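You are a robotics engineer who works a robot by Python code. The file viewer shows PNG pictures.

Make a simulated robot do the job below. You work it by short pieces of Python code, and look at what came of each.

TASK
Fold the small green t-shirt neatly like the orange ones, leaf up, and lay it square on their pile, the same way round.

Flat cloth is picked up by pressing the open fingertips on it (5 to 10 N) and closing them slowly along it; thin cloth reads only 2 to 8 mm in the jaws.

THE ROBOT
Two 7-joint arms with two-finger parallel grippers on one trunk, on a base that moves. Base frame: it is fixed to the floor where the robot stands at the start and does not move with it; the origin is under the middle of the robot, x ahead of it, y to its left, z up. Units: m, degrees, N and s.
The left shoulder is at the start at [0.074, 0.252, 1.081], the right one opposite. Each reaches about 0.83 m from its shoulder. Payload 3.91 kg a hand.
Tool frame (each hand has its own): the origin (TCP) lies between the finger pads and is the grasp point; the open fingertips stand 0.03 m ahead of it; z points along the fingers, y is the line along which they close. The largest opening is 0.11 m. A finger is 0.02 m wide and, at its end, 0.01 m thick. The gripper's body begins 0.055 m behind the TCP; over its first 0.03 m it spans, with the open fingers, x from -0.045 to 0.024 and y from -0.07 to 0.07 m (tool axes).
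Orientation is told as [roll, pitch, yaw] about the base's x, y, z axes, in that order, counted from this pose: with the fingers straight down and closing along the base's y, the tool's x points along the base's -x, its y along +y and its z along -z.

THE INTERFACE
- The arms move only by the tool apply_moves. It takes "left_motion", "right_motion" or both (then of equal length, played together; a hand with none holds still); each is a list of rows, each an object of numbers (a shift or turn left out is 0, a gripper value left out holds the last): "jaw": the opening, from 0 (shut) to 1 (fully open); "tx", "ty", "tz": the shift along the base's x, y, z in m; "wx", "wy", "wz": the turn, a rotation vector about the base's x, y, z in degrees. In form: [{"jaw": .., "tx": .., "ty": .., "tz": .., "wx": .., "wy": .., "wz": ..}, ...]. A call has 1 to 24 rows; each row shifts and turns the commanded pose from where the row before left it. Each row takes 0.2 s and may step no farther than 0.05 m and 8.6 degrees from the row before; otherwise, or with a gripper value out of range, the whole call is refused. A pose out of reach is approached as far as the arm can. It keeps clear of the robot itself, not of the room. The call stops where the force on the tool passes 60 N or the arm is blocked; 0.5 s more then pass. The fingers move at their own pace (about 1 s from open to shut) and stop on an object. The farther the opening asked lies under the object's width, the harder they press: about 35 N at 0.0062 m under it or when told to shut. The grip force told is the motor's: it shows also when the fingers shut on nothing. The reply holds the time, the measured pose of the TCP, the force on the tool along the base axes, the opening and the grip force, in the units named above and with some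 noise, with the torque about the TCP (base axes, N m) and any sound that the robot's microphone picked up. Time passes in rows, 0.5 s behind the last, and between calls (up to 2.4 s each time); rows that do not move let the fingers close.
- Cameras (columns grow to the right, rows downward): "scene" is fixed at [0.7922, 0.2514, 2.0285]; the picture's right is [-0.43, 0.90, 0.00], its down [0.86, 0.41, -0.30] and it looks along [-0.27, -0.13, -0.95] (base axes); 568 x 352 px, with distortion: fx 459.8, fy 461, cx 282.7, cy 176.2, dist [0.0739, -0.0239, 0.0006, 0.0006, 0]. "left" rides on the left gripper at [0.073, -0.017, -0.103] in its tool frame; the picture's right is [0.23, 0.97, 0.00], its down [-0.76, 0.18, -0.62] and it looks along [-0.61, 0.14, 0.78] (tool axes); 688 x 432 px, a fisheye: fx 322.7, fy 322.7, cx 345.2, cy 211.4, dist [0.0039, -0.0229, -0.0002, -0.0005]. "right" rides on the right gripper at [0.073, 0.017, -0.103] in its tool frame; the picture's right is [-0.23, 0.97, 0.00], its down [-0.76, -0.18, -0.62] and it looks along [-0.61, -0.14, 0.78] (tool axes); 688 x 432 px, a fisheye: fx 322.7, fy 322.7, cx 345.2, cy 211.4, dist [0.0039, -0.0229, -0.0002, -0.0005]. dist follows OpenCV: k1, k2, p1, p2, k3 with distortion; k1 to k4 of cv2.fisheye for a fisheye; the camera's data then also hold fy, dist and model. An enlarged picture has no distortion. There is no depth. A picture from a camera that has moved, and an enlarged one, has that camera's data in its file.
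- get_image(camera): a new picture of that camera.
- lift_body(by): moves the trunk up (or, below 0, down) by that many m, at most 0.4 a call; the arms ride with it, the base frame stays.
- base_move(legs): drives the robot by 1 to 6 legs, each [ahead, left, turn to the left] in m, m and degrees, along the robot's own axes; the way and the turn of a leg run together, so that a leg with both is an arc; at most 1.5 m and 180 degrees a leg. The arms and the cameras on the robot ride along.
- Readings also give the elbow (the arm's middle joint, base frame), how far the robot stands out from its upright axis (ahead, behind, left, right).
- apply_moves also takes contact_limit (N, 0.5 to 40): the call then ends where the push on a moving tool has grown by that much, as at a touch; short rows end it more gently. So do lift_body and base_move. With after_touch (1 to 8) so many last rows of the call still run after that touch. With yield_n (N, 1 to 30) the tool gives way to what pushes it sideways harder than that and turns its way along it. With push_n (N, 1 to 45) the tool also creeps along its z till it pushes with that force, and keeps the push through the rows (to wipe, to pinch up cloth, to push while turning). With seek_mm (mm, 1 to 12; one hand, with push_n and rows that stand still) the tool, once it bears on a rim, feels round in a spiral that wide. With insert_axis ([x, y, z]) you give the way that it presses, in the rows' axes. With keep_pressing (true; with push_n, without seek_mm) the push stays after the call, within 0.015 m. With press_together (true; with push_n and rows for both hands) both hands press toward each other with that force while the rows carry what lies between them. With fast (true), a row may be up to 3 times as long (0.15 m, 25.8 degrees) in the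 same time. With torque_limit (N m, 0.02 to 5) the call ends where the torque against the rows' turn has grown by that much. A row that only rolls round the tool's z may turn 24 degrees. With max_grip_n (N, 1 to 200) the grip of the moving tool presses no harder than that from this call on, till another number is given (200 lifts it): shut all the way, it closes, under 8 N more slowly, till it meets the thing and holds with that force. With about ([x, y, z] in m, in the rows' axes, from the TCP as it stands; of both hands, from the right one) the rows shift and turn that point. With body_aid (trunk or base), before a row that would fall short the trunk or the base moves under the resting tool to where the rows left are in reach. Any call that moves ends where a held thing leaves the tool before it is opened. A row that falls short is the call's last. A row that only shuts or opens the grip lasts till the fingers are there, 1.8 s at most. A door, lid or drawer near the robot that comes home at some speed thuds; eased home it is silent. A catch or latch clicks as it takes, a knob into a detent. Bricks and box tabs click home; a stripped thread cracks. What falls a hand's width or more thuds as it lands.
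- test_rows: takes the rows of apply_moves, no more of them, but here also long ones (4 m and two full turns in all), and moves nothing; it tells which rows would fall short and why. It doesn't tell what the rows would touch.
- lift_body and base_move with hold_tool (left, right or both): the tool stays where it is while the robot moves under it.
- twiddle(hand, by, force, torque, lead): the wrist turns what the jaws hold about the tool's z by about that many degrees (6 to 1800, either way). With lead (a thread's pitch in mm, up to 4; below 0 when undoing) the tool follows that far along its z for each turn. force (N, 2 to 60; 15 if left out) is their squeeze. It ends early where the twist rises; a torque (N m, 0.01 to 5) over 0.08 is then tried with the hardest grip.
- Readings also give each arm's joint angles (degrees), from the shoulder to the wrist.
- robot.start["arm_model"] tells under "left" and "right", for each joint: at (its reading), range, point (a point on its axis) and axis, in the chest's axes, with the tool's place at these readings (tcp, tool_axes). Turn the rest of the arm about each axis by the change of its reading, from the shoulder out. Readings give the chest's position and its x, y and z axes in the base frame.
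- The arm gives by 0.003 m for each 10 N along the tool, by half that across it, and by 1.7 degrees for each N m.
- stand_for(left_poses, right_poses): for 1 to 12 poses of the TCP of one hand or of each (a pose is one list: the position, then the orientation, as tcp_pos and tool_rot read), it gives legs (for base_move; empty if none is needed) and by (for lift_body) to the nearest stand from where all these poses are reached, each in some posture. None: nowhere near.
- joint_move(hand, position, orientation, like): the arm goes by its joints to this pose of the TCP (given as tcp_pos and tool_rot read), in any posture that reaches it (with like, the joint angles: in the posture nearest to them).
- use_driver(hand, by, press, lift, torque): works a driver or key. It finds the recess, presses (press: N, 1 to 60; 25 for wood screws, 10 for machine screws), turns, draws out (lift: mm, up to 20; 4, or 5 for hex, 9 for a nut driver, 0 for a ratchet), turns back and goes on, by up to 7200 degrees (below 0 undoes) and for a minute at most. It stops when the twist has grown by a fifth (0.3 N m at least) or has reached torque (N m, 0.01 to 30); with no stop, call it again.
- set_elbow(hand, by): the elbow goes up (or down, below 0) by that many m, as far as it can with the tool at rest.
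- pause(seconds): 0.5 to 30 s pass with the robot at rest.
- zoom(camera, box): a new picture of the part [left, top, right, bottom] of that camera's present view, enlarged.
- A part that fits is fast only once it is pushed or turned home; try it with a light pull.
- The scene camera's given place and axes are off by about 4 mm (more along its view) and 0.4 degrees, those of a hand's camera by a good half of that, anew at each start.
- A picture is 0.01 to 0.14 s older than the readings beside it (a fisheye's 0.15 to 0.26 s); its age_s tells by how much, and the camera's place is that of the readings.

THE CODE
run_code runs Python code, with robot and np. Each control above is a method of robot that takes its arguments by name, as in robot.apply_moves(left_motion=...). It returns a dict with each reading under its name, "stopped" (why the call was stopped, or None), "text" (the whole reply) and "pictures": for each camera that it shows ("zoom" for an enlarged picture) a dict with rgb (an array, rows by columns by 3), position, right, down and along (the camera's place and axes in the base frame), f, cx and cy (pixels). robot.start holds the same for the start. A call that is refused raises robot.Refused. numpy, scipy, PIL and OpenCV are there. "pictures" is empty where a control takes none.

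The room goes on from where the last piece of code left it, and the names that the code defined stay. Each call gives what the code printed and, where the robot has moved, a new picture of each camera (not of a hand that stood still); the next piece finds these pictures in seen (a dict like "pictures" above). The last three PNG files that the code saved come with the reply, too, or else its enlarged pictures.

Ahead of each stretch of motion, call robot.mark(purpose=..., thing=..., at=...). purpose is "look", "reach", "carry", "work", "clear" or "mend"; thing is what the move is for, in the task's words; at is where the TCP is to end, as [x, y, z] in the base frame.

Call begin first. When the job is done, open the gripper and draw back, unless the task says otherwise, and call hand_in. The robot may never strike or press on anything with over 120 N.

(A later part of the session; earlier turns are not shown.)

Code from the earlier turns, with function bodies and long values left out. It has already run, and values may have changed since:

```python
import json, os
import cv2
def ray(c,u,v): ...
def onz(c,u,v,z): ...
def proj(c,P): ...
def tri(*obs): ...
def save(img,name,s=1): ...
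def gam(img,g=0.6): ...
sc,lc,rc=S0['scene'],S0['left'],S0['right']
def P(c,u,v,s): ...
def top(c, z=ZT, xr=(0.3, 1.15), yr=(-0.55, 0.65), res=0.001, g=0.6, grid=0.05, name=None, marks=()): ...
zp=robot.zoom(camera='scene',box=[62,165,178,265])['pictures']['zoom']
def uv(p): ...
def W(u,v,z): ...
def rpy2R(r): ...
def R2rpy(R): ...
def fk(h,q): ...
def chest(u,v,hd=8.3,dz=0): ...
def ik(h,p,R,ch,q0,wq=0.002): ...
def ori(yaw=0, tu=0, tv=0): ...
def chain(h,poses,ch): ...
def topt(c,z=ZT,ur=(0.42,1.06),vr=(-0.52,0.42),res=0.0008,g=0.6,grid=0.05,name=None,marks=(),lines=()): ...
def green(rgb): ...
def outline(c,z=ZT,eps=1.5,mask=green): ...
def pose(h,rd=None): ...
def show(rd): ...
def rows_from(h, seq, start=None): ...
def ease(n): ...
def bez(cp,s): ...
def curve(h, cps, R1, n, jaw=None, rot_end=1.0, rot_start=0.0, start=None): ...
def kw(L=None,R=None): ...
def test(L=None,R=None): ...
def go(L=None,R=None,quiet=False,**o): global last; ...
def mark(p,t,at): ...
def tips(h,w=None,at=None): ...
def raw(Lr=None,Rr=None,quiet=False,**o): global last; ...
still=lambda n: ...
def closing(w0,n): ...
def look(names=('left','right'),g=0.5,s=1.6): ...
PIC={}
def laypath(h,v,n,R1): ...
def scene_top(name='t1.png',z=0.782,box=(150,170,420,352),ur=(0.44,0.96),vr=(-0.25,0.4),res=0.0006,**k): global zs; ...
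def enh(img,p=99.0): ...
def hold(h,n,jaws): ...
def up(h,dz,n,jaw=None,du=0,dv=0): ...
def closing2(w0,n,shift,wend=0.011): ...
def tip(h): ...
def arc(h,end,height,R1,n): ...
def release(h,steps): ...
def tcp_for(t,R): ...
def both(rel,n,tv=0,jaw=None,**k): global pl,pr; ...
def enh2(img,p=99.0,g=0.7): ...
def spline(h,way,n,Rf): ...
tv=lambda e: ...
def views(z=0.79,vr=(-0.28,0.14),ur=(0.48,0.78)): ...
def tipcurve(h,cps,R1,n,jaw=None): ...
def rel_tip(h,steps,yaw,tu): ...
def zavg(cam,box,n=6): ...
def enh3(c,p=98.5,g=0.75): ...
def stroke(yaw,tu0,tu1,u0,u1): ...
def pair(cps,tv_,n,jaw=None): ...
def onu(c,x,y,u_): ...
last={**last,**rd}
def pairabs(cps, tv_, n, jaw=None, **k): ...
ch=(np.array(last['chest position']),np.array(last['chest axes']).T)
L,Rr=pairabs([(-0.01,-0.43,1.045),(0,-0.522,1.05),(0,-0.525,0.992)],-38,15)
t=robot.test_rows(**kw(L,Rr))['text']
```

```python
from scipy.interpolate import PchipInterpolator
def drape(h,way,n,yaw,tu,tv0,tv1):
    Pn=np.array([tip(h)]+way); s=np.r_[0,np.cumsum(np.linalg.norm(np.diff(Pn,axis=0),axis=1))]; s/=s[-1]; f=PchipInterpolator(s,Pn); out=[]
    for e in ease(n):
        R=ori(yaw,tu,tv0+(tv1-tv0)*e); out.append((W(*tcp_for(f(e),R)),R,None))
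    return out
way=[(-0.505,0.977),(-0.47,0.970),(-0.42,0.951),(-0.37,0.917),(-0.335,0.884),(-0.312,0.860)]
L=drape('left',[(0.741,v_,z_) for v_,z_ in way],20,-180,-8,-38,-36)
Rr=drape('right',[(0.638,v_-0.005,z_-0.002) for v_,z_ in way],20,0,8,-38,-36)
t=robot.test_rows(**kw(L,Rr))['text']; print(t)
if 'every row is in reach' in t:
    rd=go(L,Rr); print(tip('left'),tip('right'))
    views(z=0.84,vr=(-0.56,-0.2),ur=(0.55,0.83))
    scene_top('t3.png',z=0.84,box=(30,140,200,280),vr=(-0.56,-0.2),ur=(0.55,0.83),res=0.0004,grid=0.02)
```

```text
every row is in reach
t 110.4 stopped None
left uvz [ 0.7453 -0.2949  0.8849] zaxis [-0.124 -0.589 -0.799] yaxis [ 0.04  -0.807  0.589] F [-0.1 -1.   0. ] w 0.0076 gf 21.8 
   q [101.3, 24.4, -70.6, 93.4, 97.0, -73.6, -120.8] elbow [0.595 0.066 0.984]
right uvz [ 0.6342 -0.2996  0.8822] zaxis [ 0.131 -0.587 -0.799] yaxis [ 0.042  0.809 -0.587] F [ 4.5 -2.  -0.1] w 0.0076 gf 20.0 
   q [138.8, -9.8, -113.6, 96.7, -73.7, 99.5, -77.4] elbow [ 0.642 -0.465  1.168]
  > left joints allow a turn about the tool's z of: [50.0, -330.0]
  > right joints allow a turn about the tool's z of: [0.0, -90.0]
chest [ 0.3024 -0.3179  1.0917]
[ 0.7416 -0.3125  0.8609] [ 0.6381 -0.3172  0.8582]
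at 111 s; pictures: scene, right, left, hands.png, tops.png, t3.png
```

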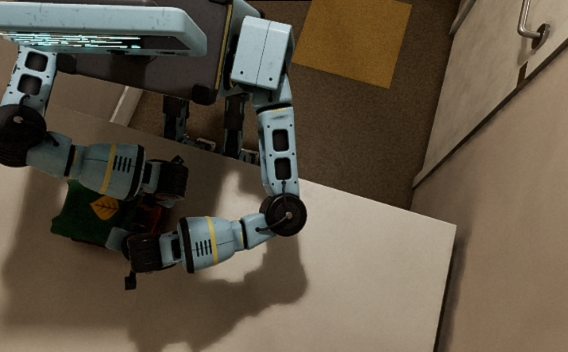

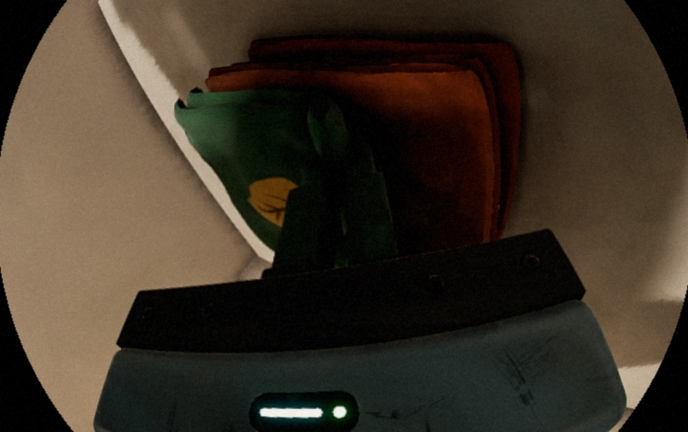

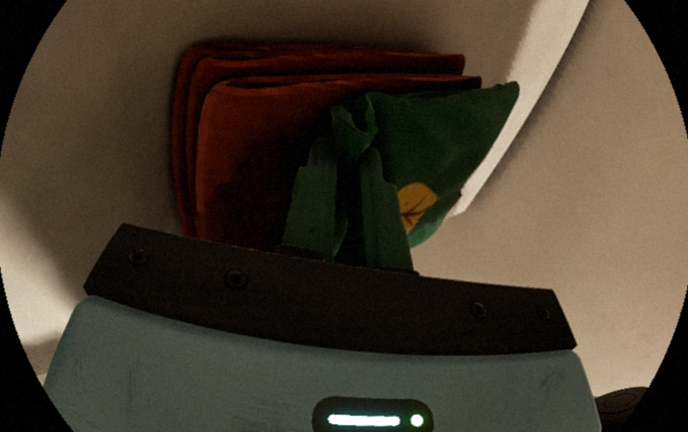

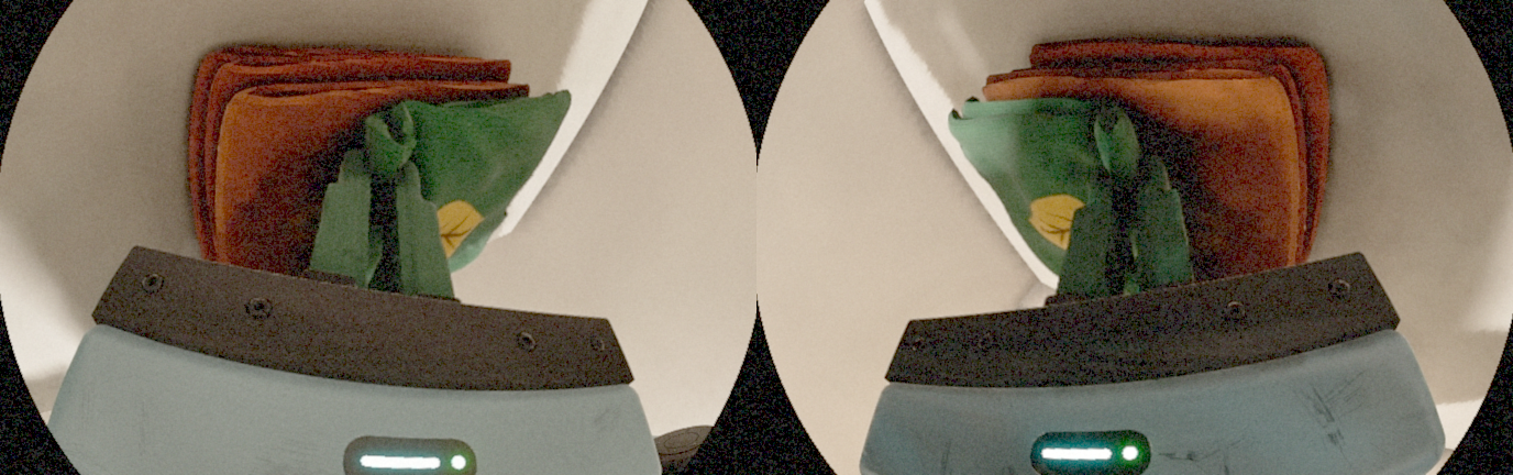

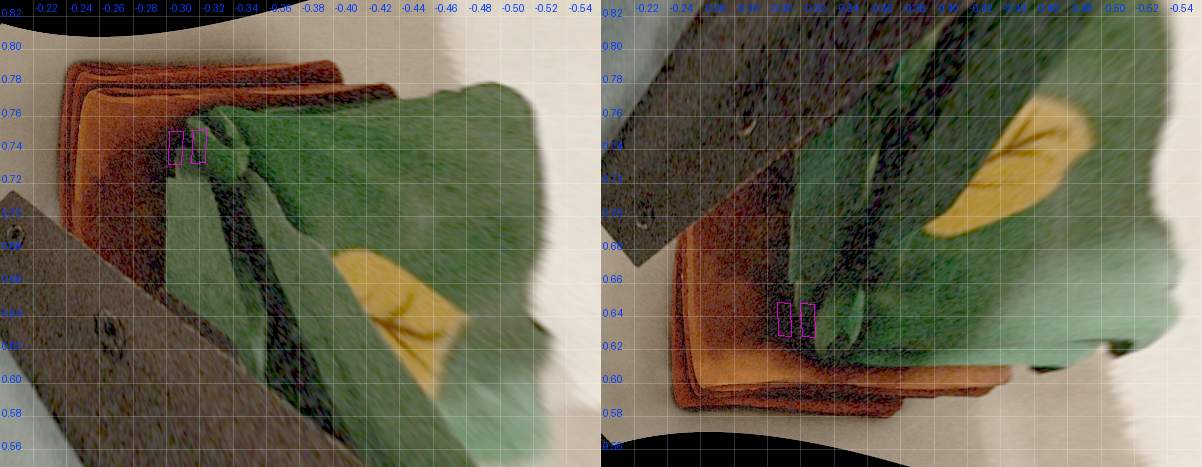

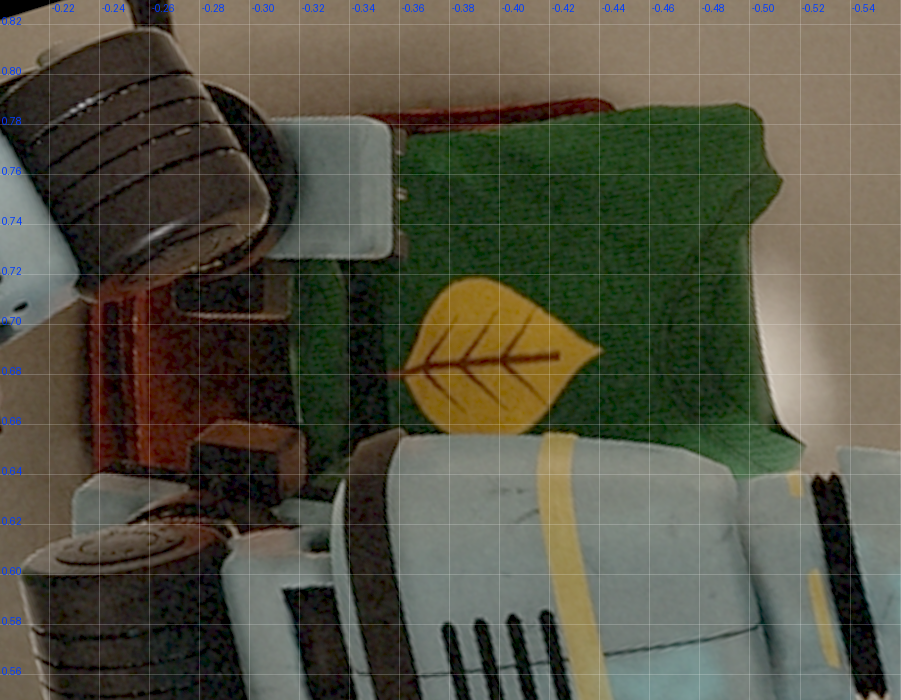

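```python
L=tipcurve('left',[(0.740,-0.293,0.852),(0.739,-0.279,0.849)],ori(-180,-8,-34),8)
Rr=tipcurve('right',[(0.636,-0.294,0.850),(0.635,-0.277,0.847)],ori(0,8,-34),8)
t=robot.test_rows(**kw(L,Rr))['text']; print(t)
if 'every row is in reach' in t:
    rd=go(L,Rr); print(tip('left'),tip('right'))
    views(z=0.84,vr=(-0.56,-0.2),ur=(0.55,0.83))
    PILE=[(0.601,-0.272),(0.69,-0.262),(0.773,-0.270),(0.781,-0.462),(0.744,-0.483),(0.693,-0.471),(0.644,-0.485),(0.602,-0.464),(0.601,-0.272)]
    scene_top('t3.png',z=0.845,box=(30,140,200,280),vr=(-0.56,-0.2),ur=(0.55,0.83),res=0.0004,grid=0.02,lines=[PILE])
```

```text
every row is in reach
t 112.6 stopped None
left uvz [ 0.7425 -0.263   0.8762] zaxis [-0.133 -0.565 -0.814] yaxis [ 0.035 -0.824  0.566] F [ 0.3 -3.7  7. ] w 0.0083 gf 24.6 
   q [101.3, 28.7, -71.3, 95.1, 98.5, -74.7, -123.3] elbow [0.584 0.089 0.986]
right uvz [ 0.6307 -0.2618  0.874 ] zaxis [ 0.13  -0.561 -0.818] yaxis [ 0.047  0.827 -0.56 ] F [ 4.7 -4.9  5.5] w 0.0083 gf 22.6 
   q [130.2, -12.7, -106.9, 89.6, -80.3, 106.5, -76.4] elbow [ 0.644 -0.447  1.122]
  > left joints allow a turn about the tool's z of: [50.0, -300.0]
  > right joints allow a turn about the tool's z of: [0.0, -90.0]
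chest [ 0.3021 -0.3182  1.0908]
[ 0.7385 -0.28    0.8518] [ 0.6346 -0.2786  0.8495]
at 113 s; pictures: scene, right, left, hands.png, tops.png, t3.png
```

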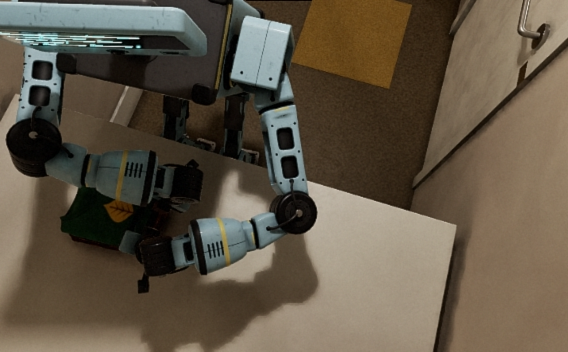

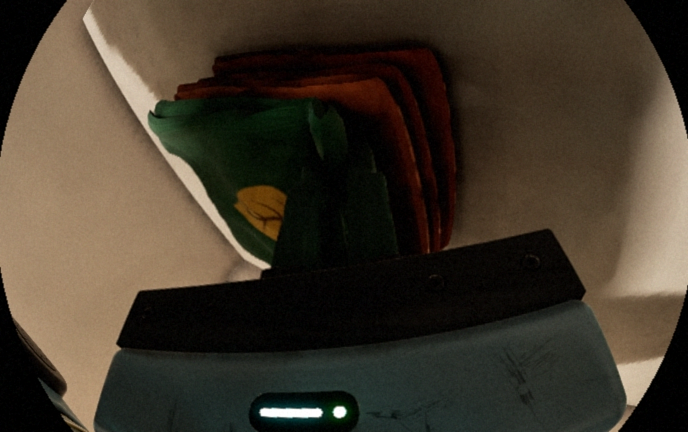

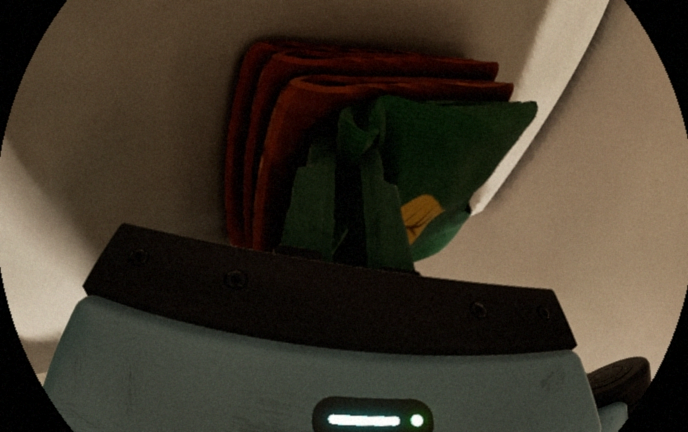

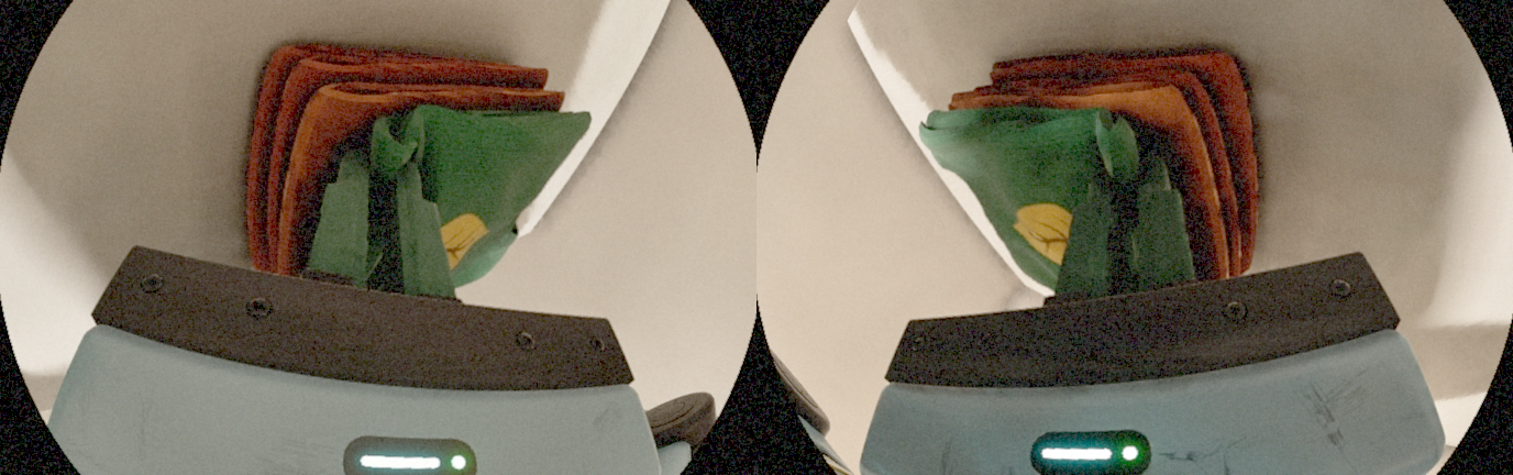

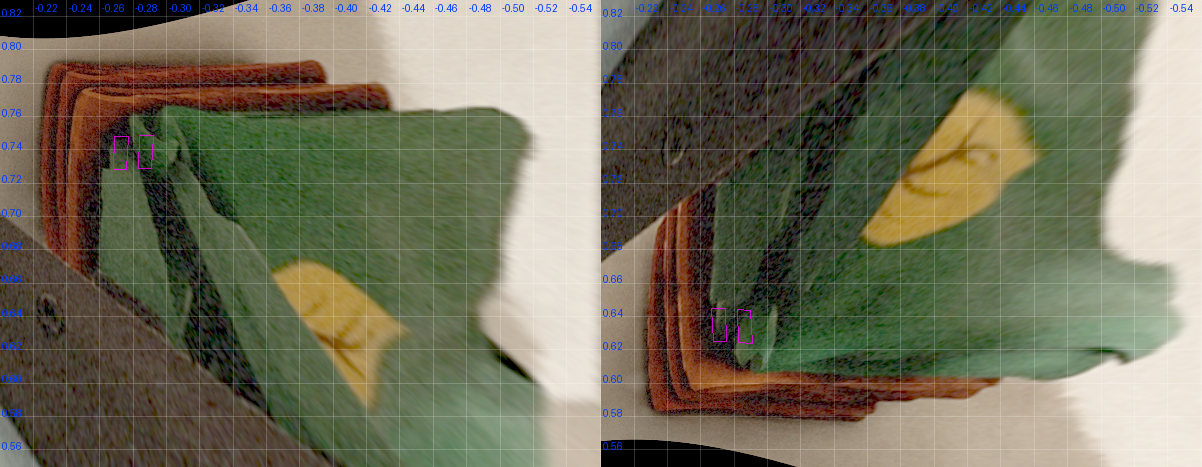

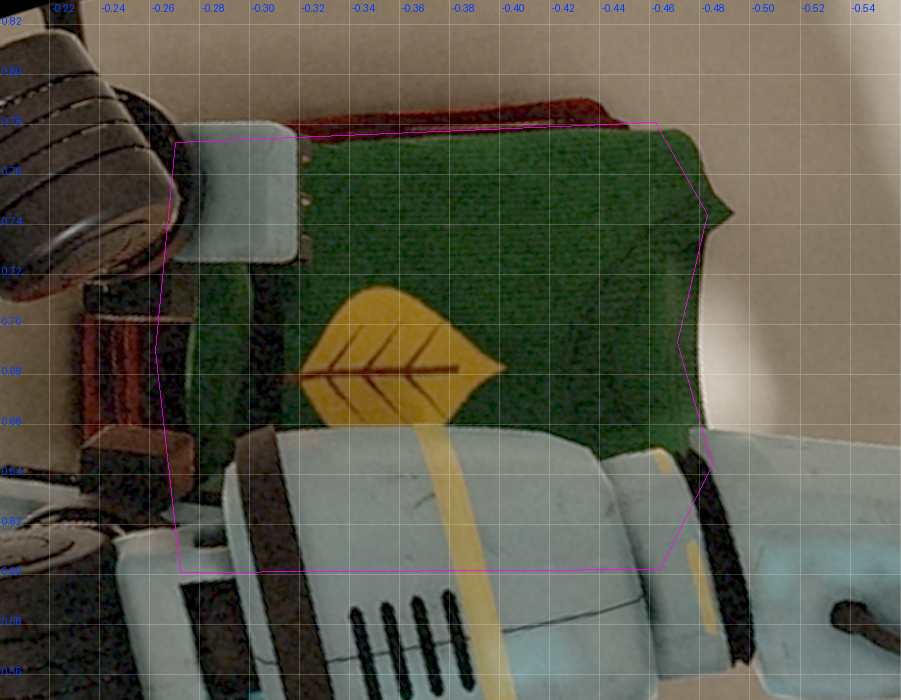

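```python
mark('clear','folded green t-shirt on the pile',(0.742,-0.20,0.93))
steps=[(0.001,0.005,-34,0.0),(0.004,0.008,-34,0.0),(0.005,0.010,-34,0.018),(0.008,0.012,-33,0.030),(0.016,0.013,-31,0.036),(0.027,0.014,-29,0.036),(0.039,0.016,-26,0.036),(0.051,0.022,-23,0.036),(0.062,0.034,-20,0.04),(0.070,0.052,-17,0.045)]
L=rel_tip('left',steps,-180,-8); Rr=rel_tip('right',steps,0,8)
t=robot.test_rows(**kw(L,Rr))['text']; print(t)
if 'every row is in reach' in t:
    rd=go(L,Rr); print(tip('left'),tip('right'))
    views(z=0.85,vr=(-0.56,-0.2),ur=(0.55,0.83))
    scene_top('t3.png',z=0.85,box=(30,140,200,280),vr=(-0.56,-0.2),ur=(0.55,0.83),res=0.0004,grid=0.02,lines=[PILE])
```

```text
every row is in reach
t 115.3 stopped None
left uvz [ 0.7428 -0.1998  0.9295] zaxis [-0.138 -0.28  -0.95 ] yaxis [ 0.023 -0.96   0.28 ] F [ 0.5 -0.3  0. ] w 0.0452 gf 0.0 
   q [112.3, 30.3, -73.1, 95.7, 98.7, -92.7, -118.1] elbow [0.592 0.098 1.044]
right uvz [ 0.6309 -0.1983  0.9275] zaxis [ 0.135 -0.287 -0.948] yaxis [ 0.016  0.957 -0.288] F [ 3.9 -1.5 -0.5] w 0.0449 gf 0.1 
   q [130.3, -12.0, -93.7, 87.7, -84.7, 102.9, -77.6] elbow [ 0.644 -0.449  1.131]
  > left joints allow a turn about the tool's z of: [50.0, -320.0]
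  > right joints allow a turn about the tool's z of: [40.0, -90.0]
chest [ 0.3026 -0.3177  1.0916]
[ 0.7387 -0.2082  0.901 ] [ 0.6349 -0.207   0.8991]
at 115 s; pictures: scene, right, left, hands.png, tops.png, t3.png
```

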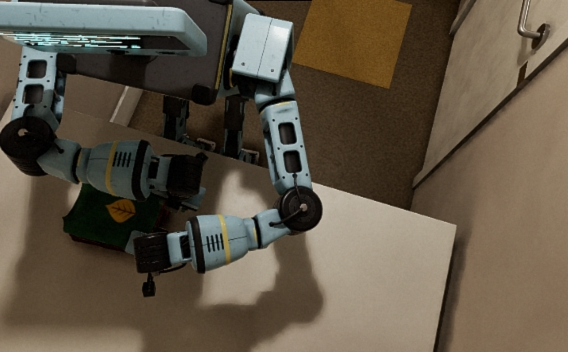

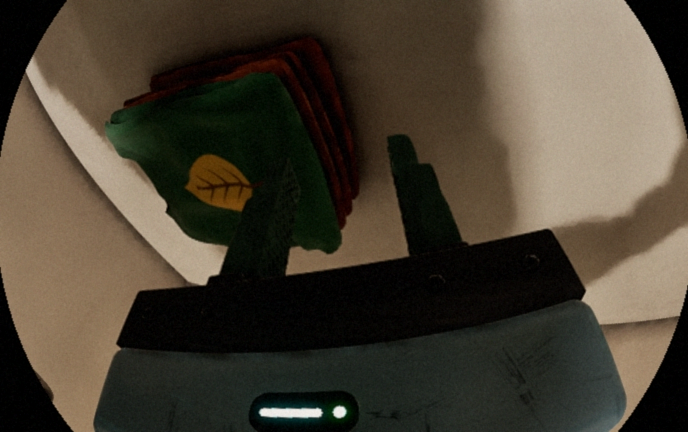

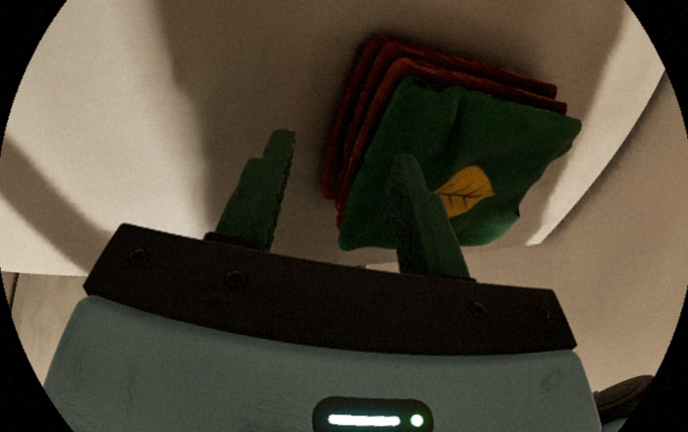

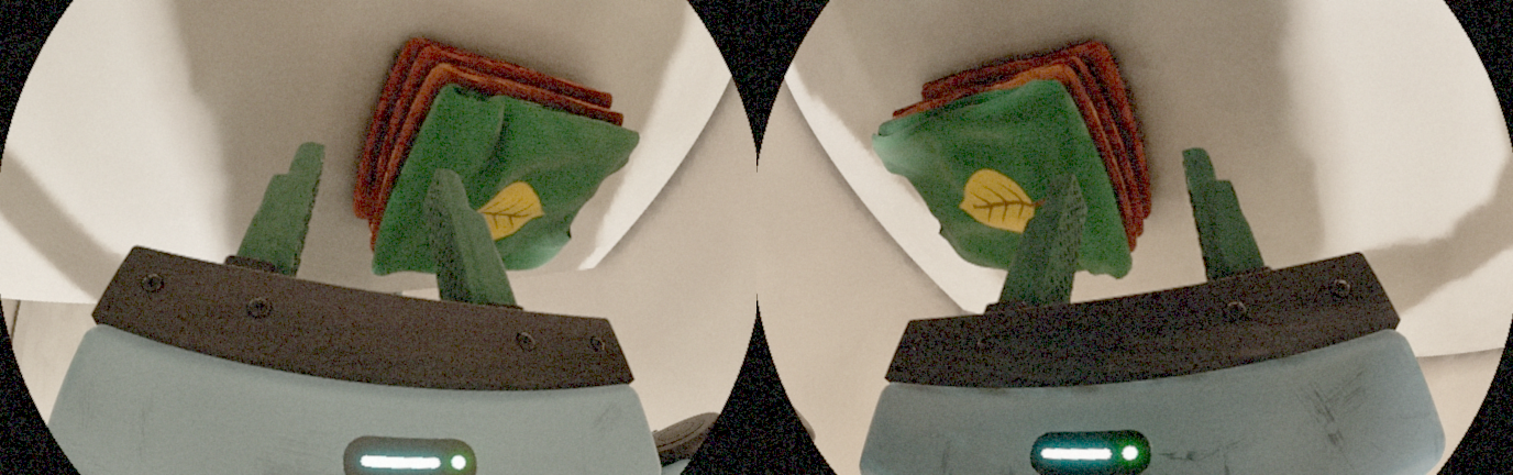

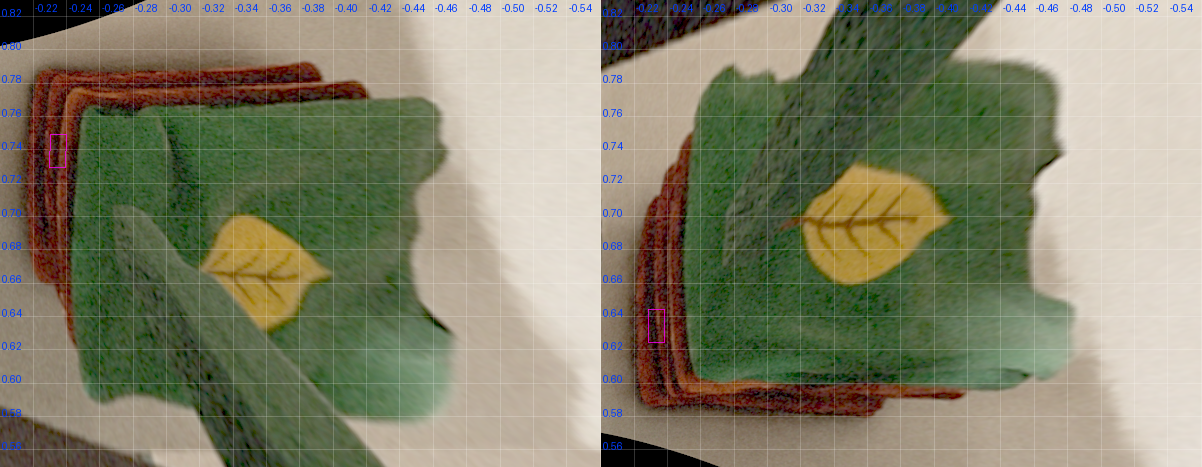

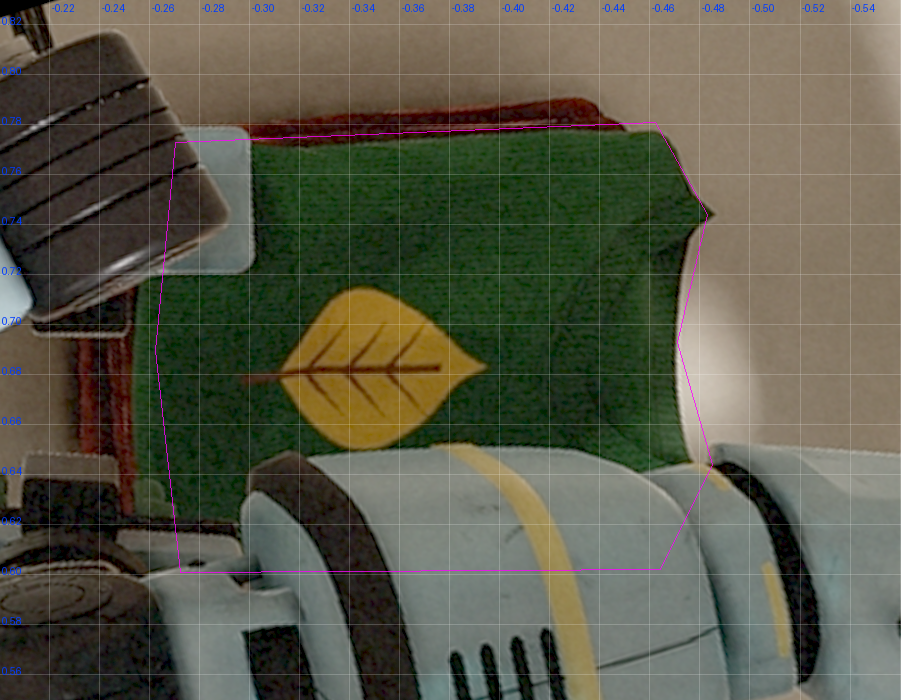

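```python
a=zavg('left',(320,20,600,270),4); b=zavg('right',(95,25,370,270),4)
save(gam(np.clip(a['f32']*1.6,0,255),0.55),'a.png',1.6); save(gam(np.clip(b['f32']*1.6,0,255),0.55),'b.png',1.6)
```

```text
at 115 s; pictures: a.png, b.png
```

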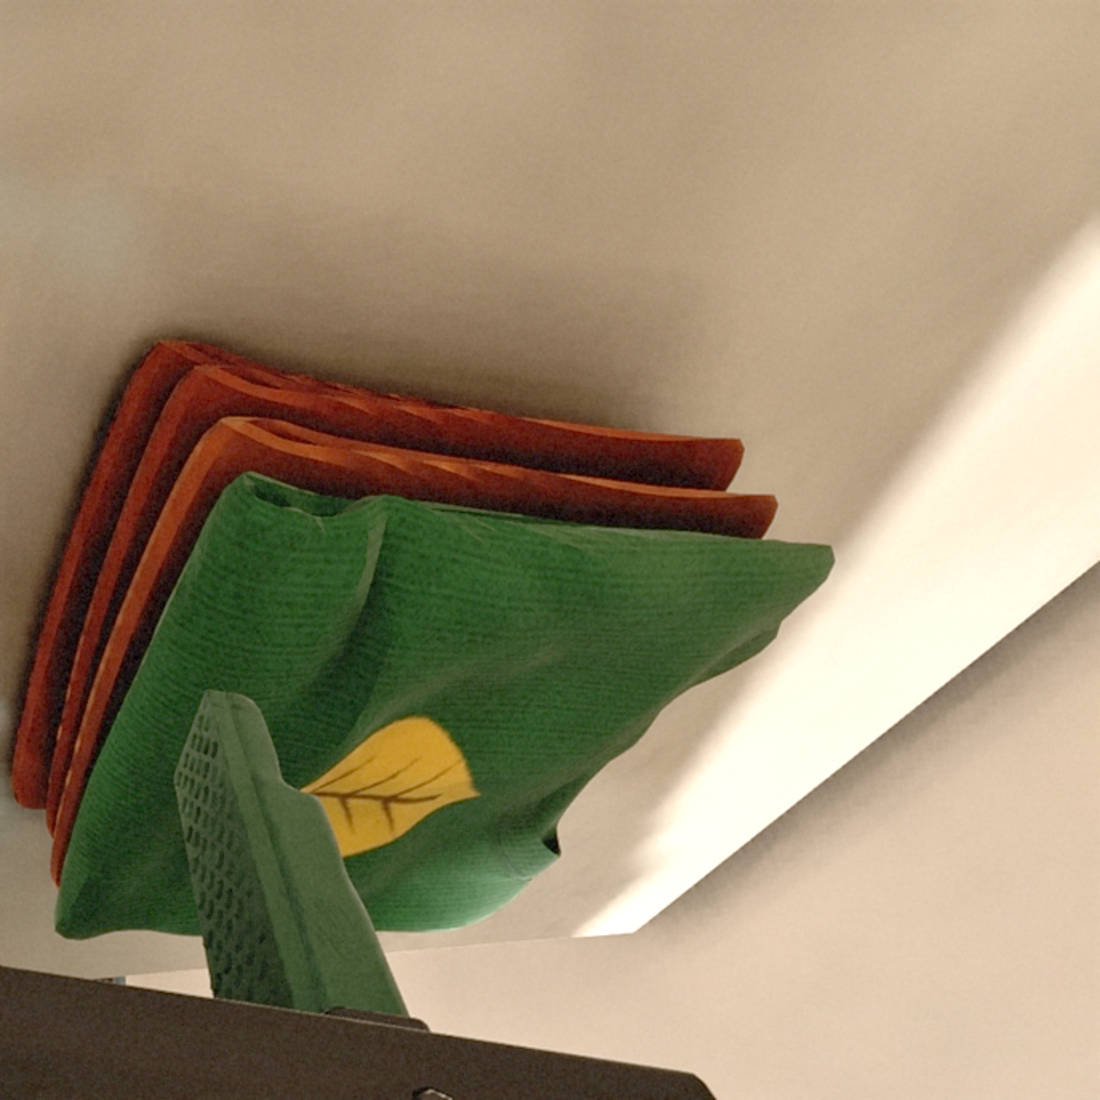

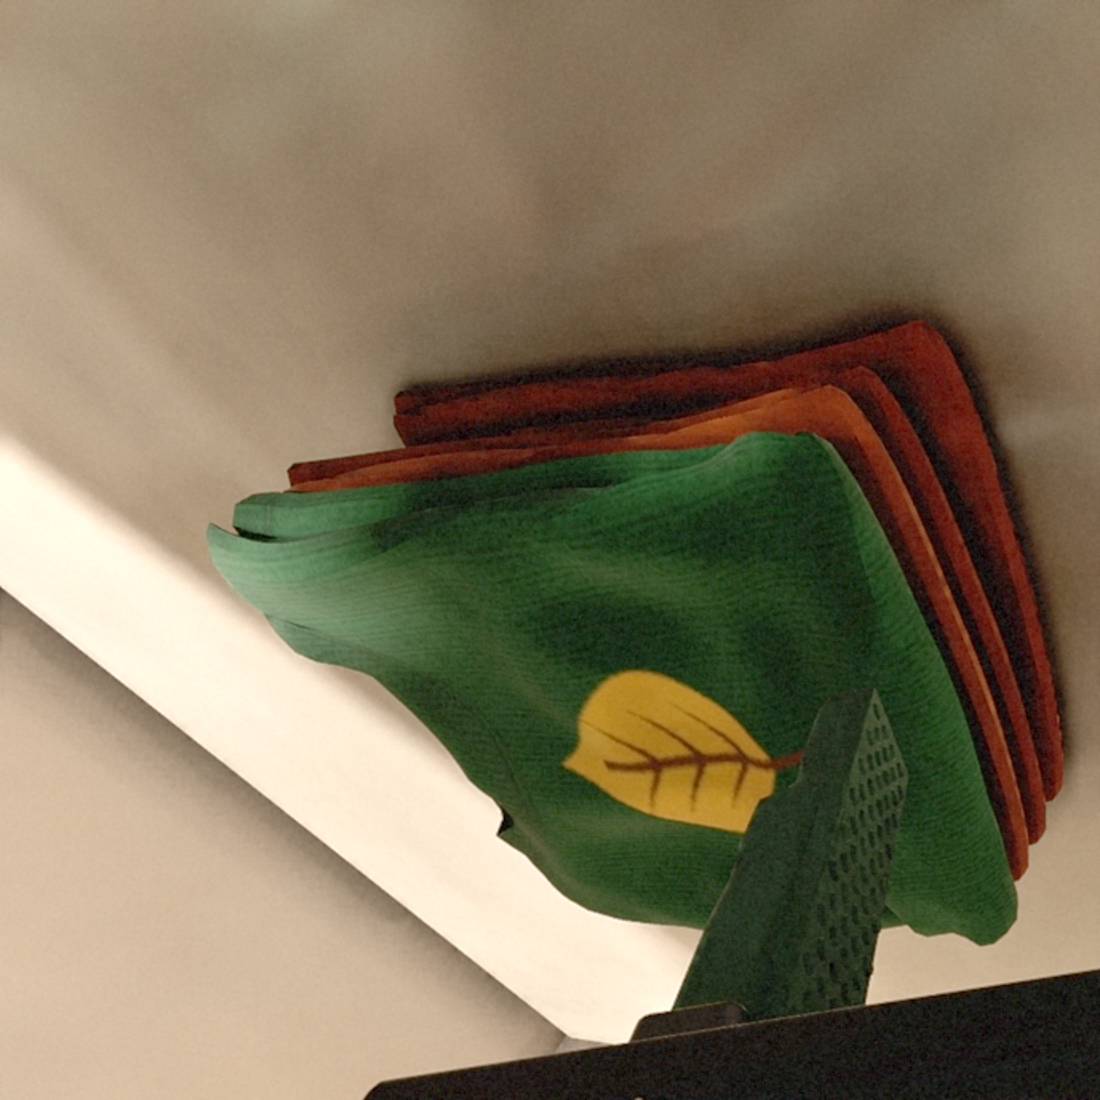

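```python
for n,o in {'leaf tip':[P(a,481,795,1.6),P(b,562,765,1.6)],'vein end':[P(a,440,795,1.6),P(b,606,765,1.6)],'vein 1':[P(a,390,801,1.6),P(b,660,765,1.6)],'vein 2':[P(a,343,796,1.6),P(b,702,758,1.6)],
 'fold far corner':[P(a,243,475,1.6),P(b,985,942,1.6)],'fold near corner':[P(a,60,932,1.6),P(b,815,436,1.6)]}.items():
    p,e=tri(*o); print(n,uv(p),e)
# orange leaf tip from the start pictures and from the drape pictures
oz=zp; 
m=(oz['rgb'][...,1].astype(int)>110)&(oz['rgb'][...,2]<70); ys,xs=np.nonzero(m); print('orange leaf centroid px',xs.mean(),ys.mean())
p,e=tri((oz,xs.mean(),ys.mean()),P(lc,90,465,2)); print('orange leaf',uv(p),e)
```

```text
leaf tip [ 0.6809 -0.3785  0.8669] [0.0021, 0.0021]
vein end [ 0.681  -0.3609  0.8669] [0.002, 0.002]
vein 1 [ 0.6803 -0.3396  0.8683] [0.0014, 0.0014]
vein 2 [ 0.6793 -0.3243  0.8658] [0.0022, 0.0022]
fold far corner [ 0.7673 -0.2574  0.8603] [0.0088, 0.0088]
fold near corner [ 0.601  -0.2521  0.8567] [0.0022, 0.0022]
orange leaf centroid px 305.0715567519067 182.72790489008523
orange leaf [ 0.6934 -0.3378  0.828 ] [0.0006, 0.0006]
at 115 s; pictures: none, as the robot has not moved
```

```python
mark('clear','folded green t-shirt on the pile',(0.67,-0.04,1.02))
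L=curve('left',[(0.73,-0.14,0.99),(0.67,-0.04,1.02)],ori(-180,0,0),12,jaw=1.0)
Rr=curve('right',[(0.61,-0.20,1.02),(0.56,-0.29,1.09)],ori(0,0,0),12,jaw=1.0)
t=robot.test_rows(**kw(L,Rr))['text']; print(t)
if 'every row is in reach' in t:
    rd=go(L,Rr)
    c=zavg('scene',(50,155,180,270),4); save(gam(np.clip(c['f32']*1.3,0,255),0.55),'c.png',2)
    topt(c,0.858,ur=(0.56,0.84),vr=(-0.52,-0.2),res=0.0004,grid=0.02,name='t2.png',lines=[PILE],g=0.5)
    b=zavg('right',(200,60,520,280),2); save(gam(np.clip(b['f32']*1.3,0,255),0.55),'b.png',1.5)
```

```text
every row is in reach
t 118.3 stopped None
left uvz [ 0.6703 -0.0397  1.0196] zaxis [-0.002 -0.002 -1.   ] yaxis [ 0.003 -1.     0.002] F [ 0.2 -0.1 -0.2] w 0.1096 gf 0.1 
   q [131.4, 54.5, -78.9, 116.0, 104.4, -104.6, -119.6] elbow [0.498 0.202 1.125]
right uvz [ 0.5597 -0.2902  1.0902] zaxis [-0.003  0.002 -1.   ] yaxis [0.003 1.    0.002] F [ 3.4 -1.4 -0.1] w 0.1099 gf 0.1 
   q [145.1, 11.1, -75.0, 111.9, -60.4, 97.9, -69.9] elbow [ 0.639 -0.583  1.223]
  > left joints allow a turn about the tool's z of: [50.0, -290.0]
  > right joints allow a turn about the tool's z of: [110.0, -110.0]
chest [ 0.3029 -0.3176  1.0908]
at 118 s; pictures: scene, right, left, c.png, t2.png, b.png
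```

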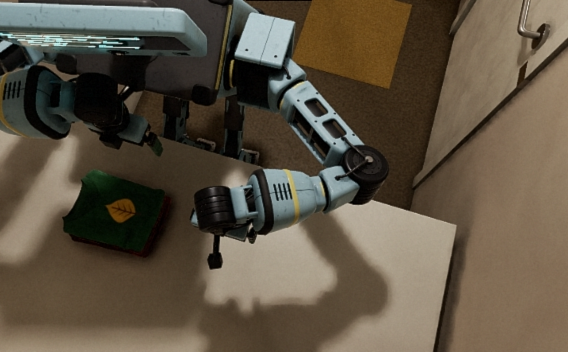

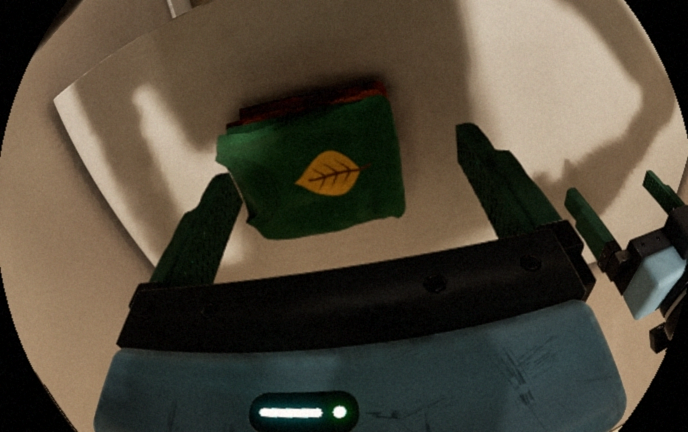

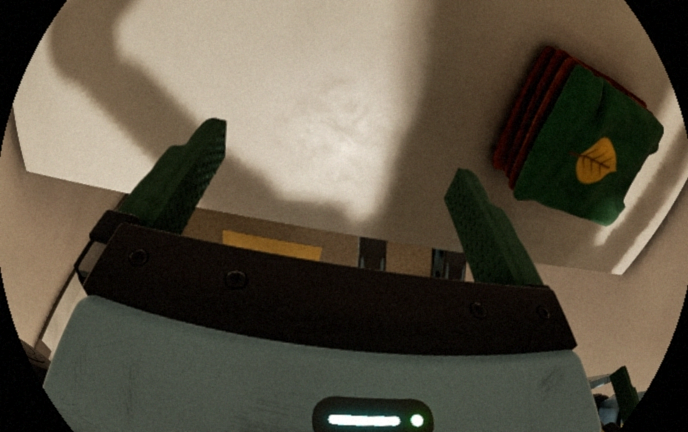

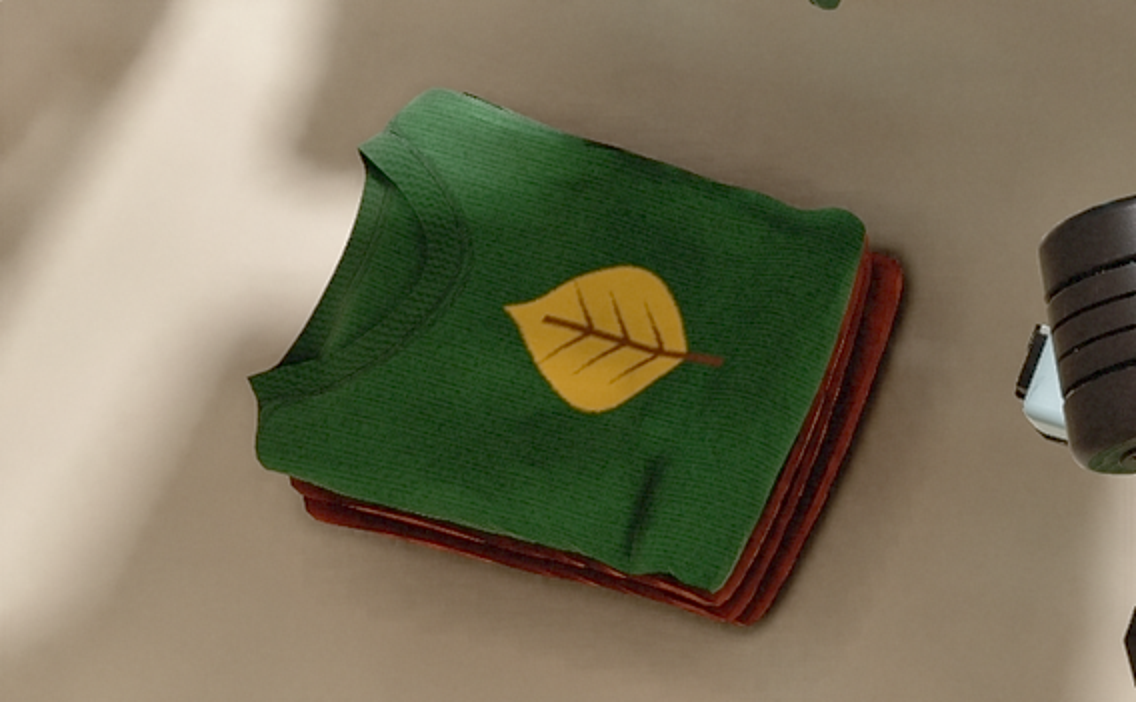

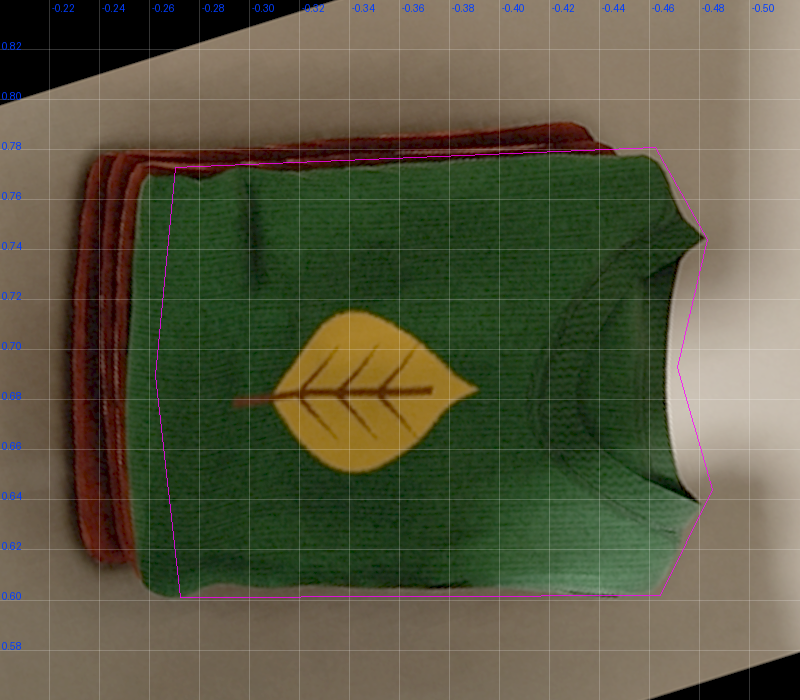

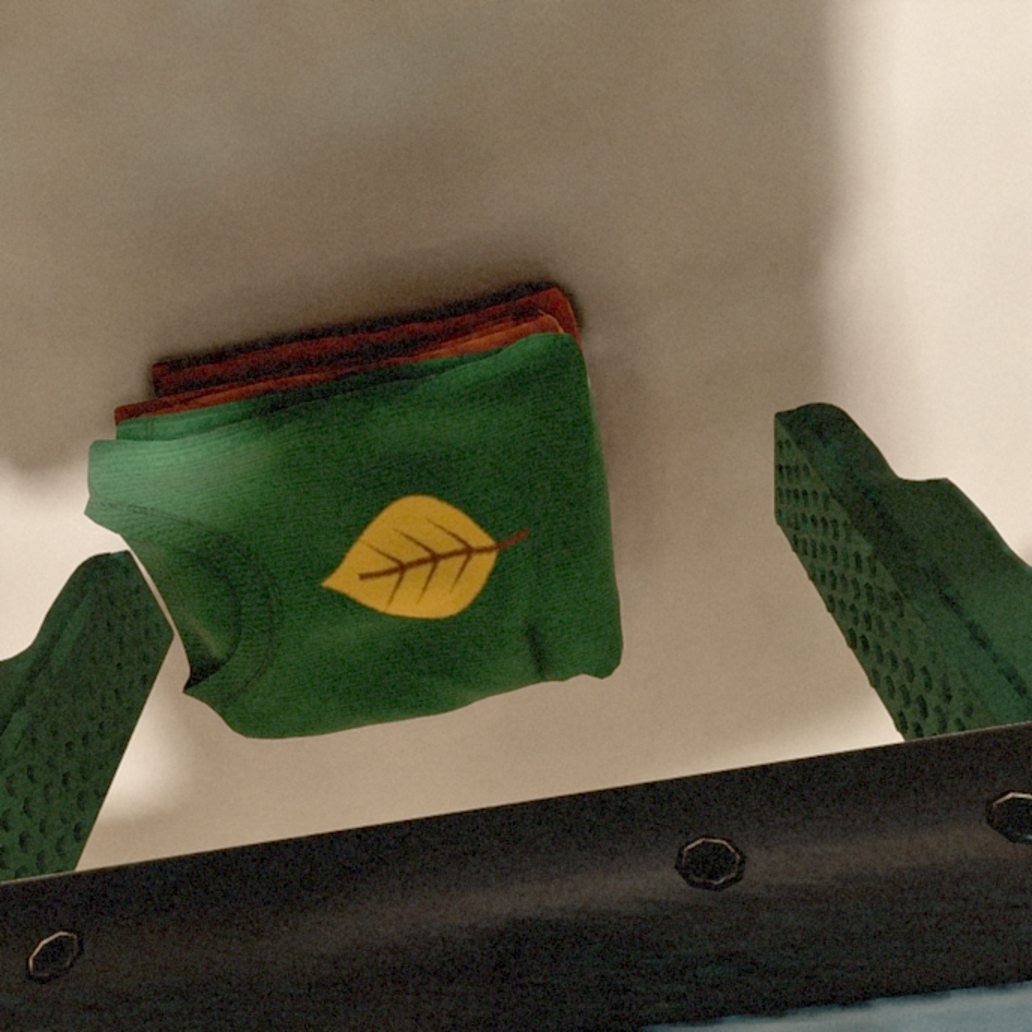

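```python
o=outline(c,0.856,eps=0.7,mask=lambda r:(r[...,1].astype(float)>r[...,0]*1.1+1))
rect=cv2.minAreaRect((o*1000).astype(np.float32)); print('green',rect)
print('pile top',cv2.minAreaRect((np.array(PILE)*1000).astype(np.float32)))
print('bottom corners now',uv(onz(*P(c,903,262,2),0.785)),uv(onz(*P(c,755,624,2),0.785)))
print('bottom corners at start',uv(onz(*P(zp,914,235,2),0.785)),uv(onz(*P(zp,745,648,2),0.785)))
print('top orange far corner now',uv(onz(*P(c,720,603,2),0.825)),'start',uv(onz(*P(zp,708,625,2),0.825)))
```

```text
green ((689.658447265625, -365.8704833984375), (176.9424285888672, 229.19993591308594), 0.17156723141670227)
pile top ((689.700927734375, -373.0459899902344), (179.0041961669922, 222.03558349609375), 1.1457629203796387)
bottom corners now [ 0.6026 -0.2592  0.785 ] [ 0.7741 -0.2608  0.785 ]
bottom corners at start [ 0.6049 -0.2609  0.785 ] [ 0.7749 -0.2624  0.785 ]
top orange far corner now [ 0.7719 -0.2656  0.825 ] start [ 0.7726 -0.2659  0.825 ]
at 118 s; pictures: none, as the robot has not moved
```

Request:
hand_in()

```text
Handed in.
```

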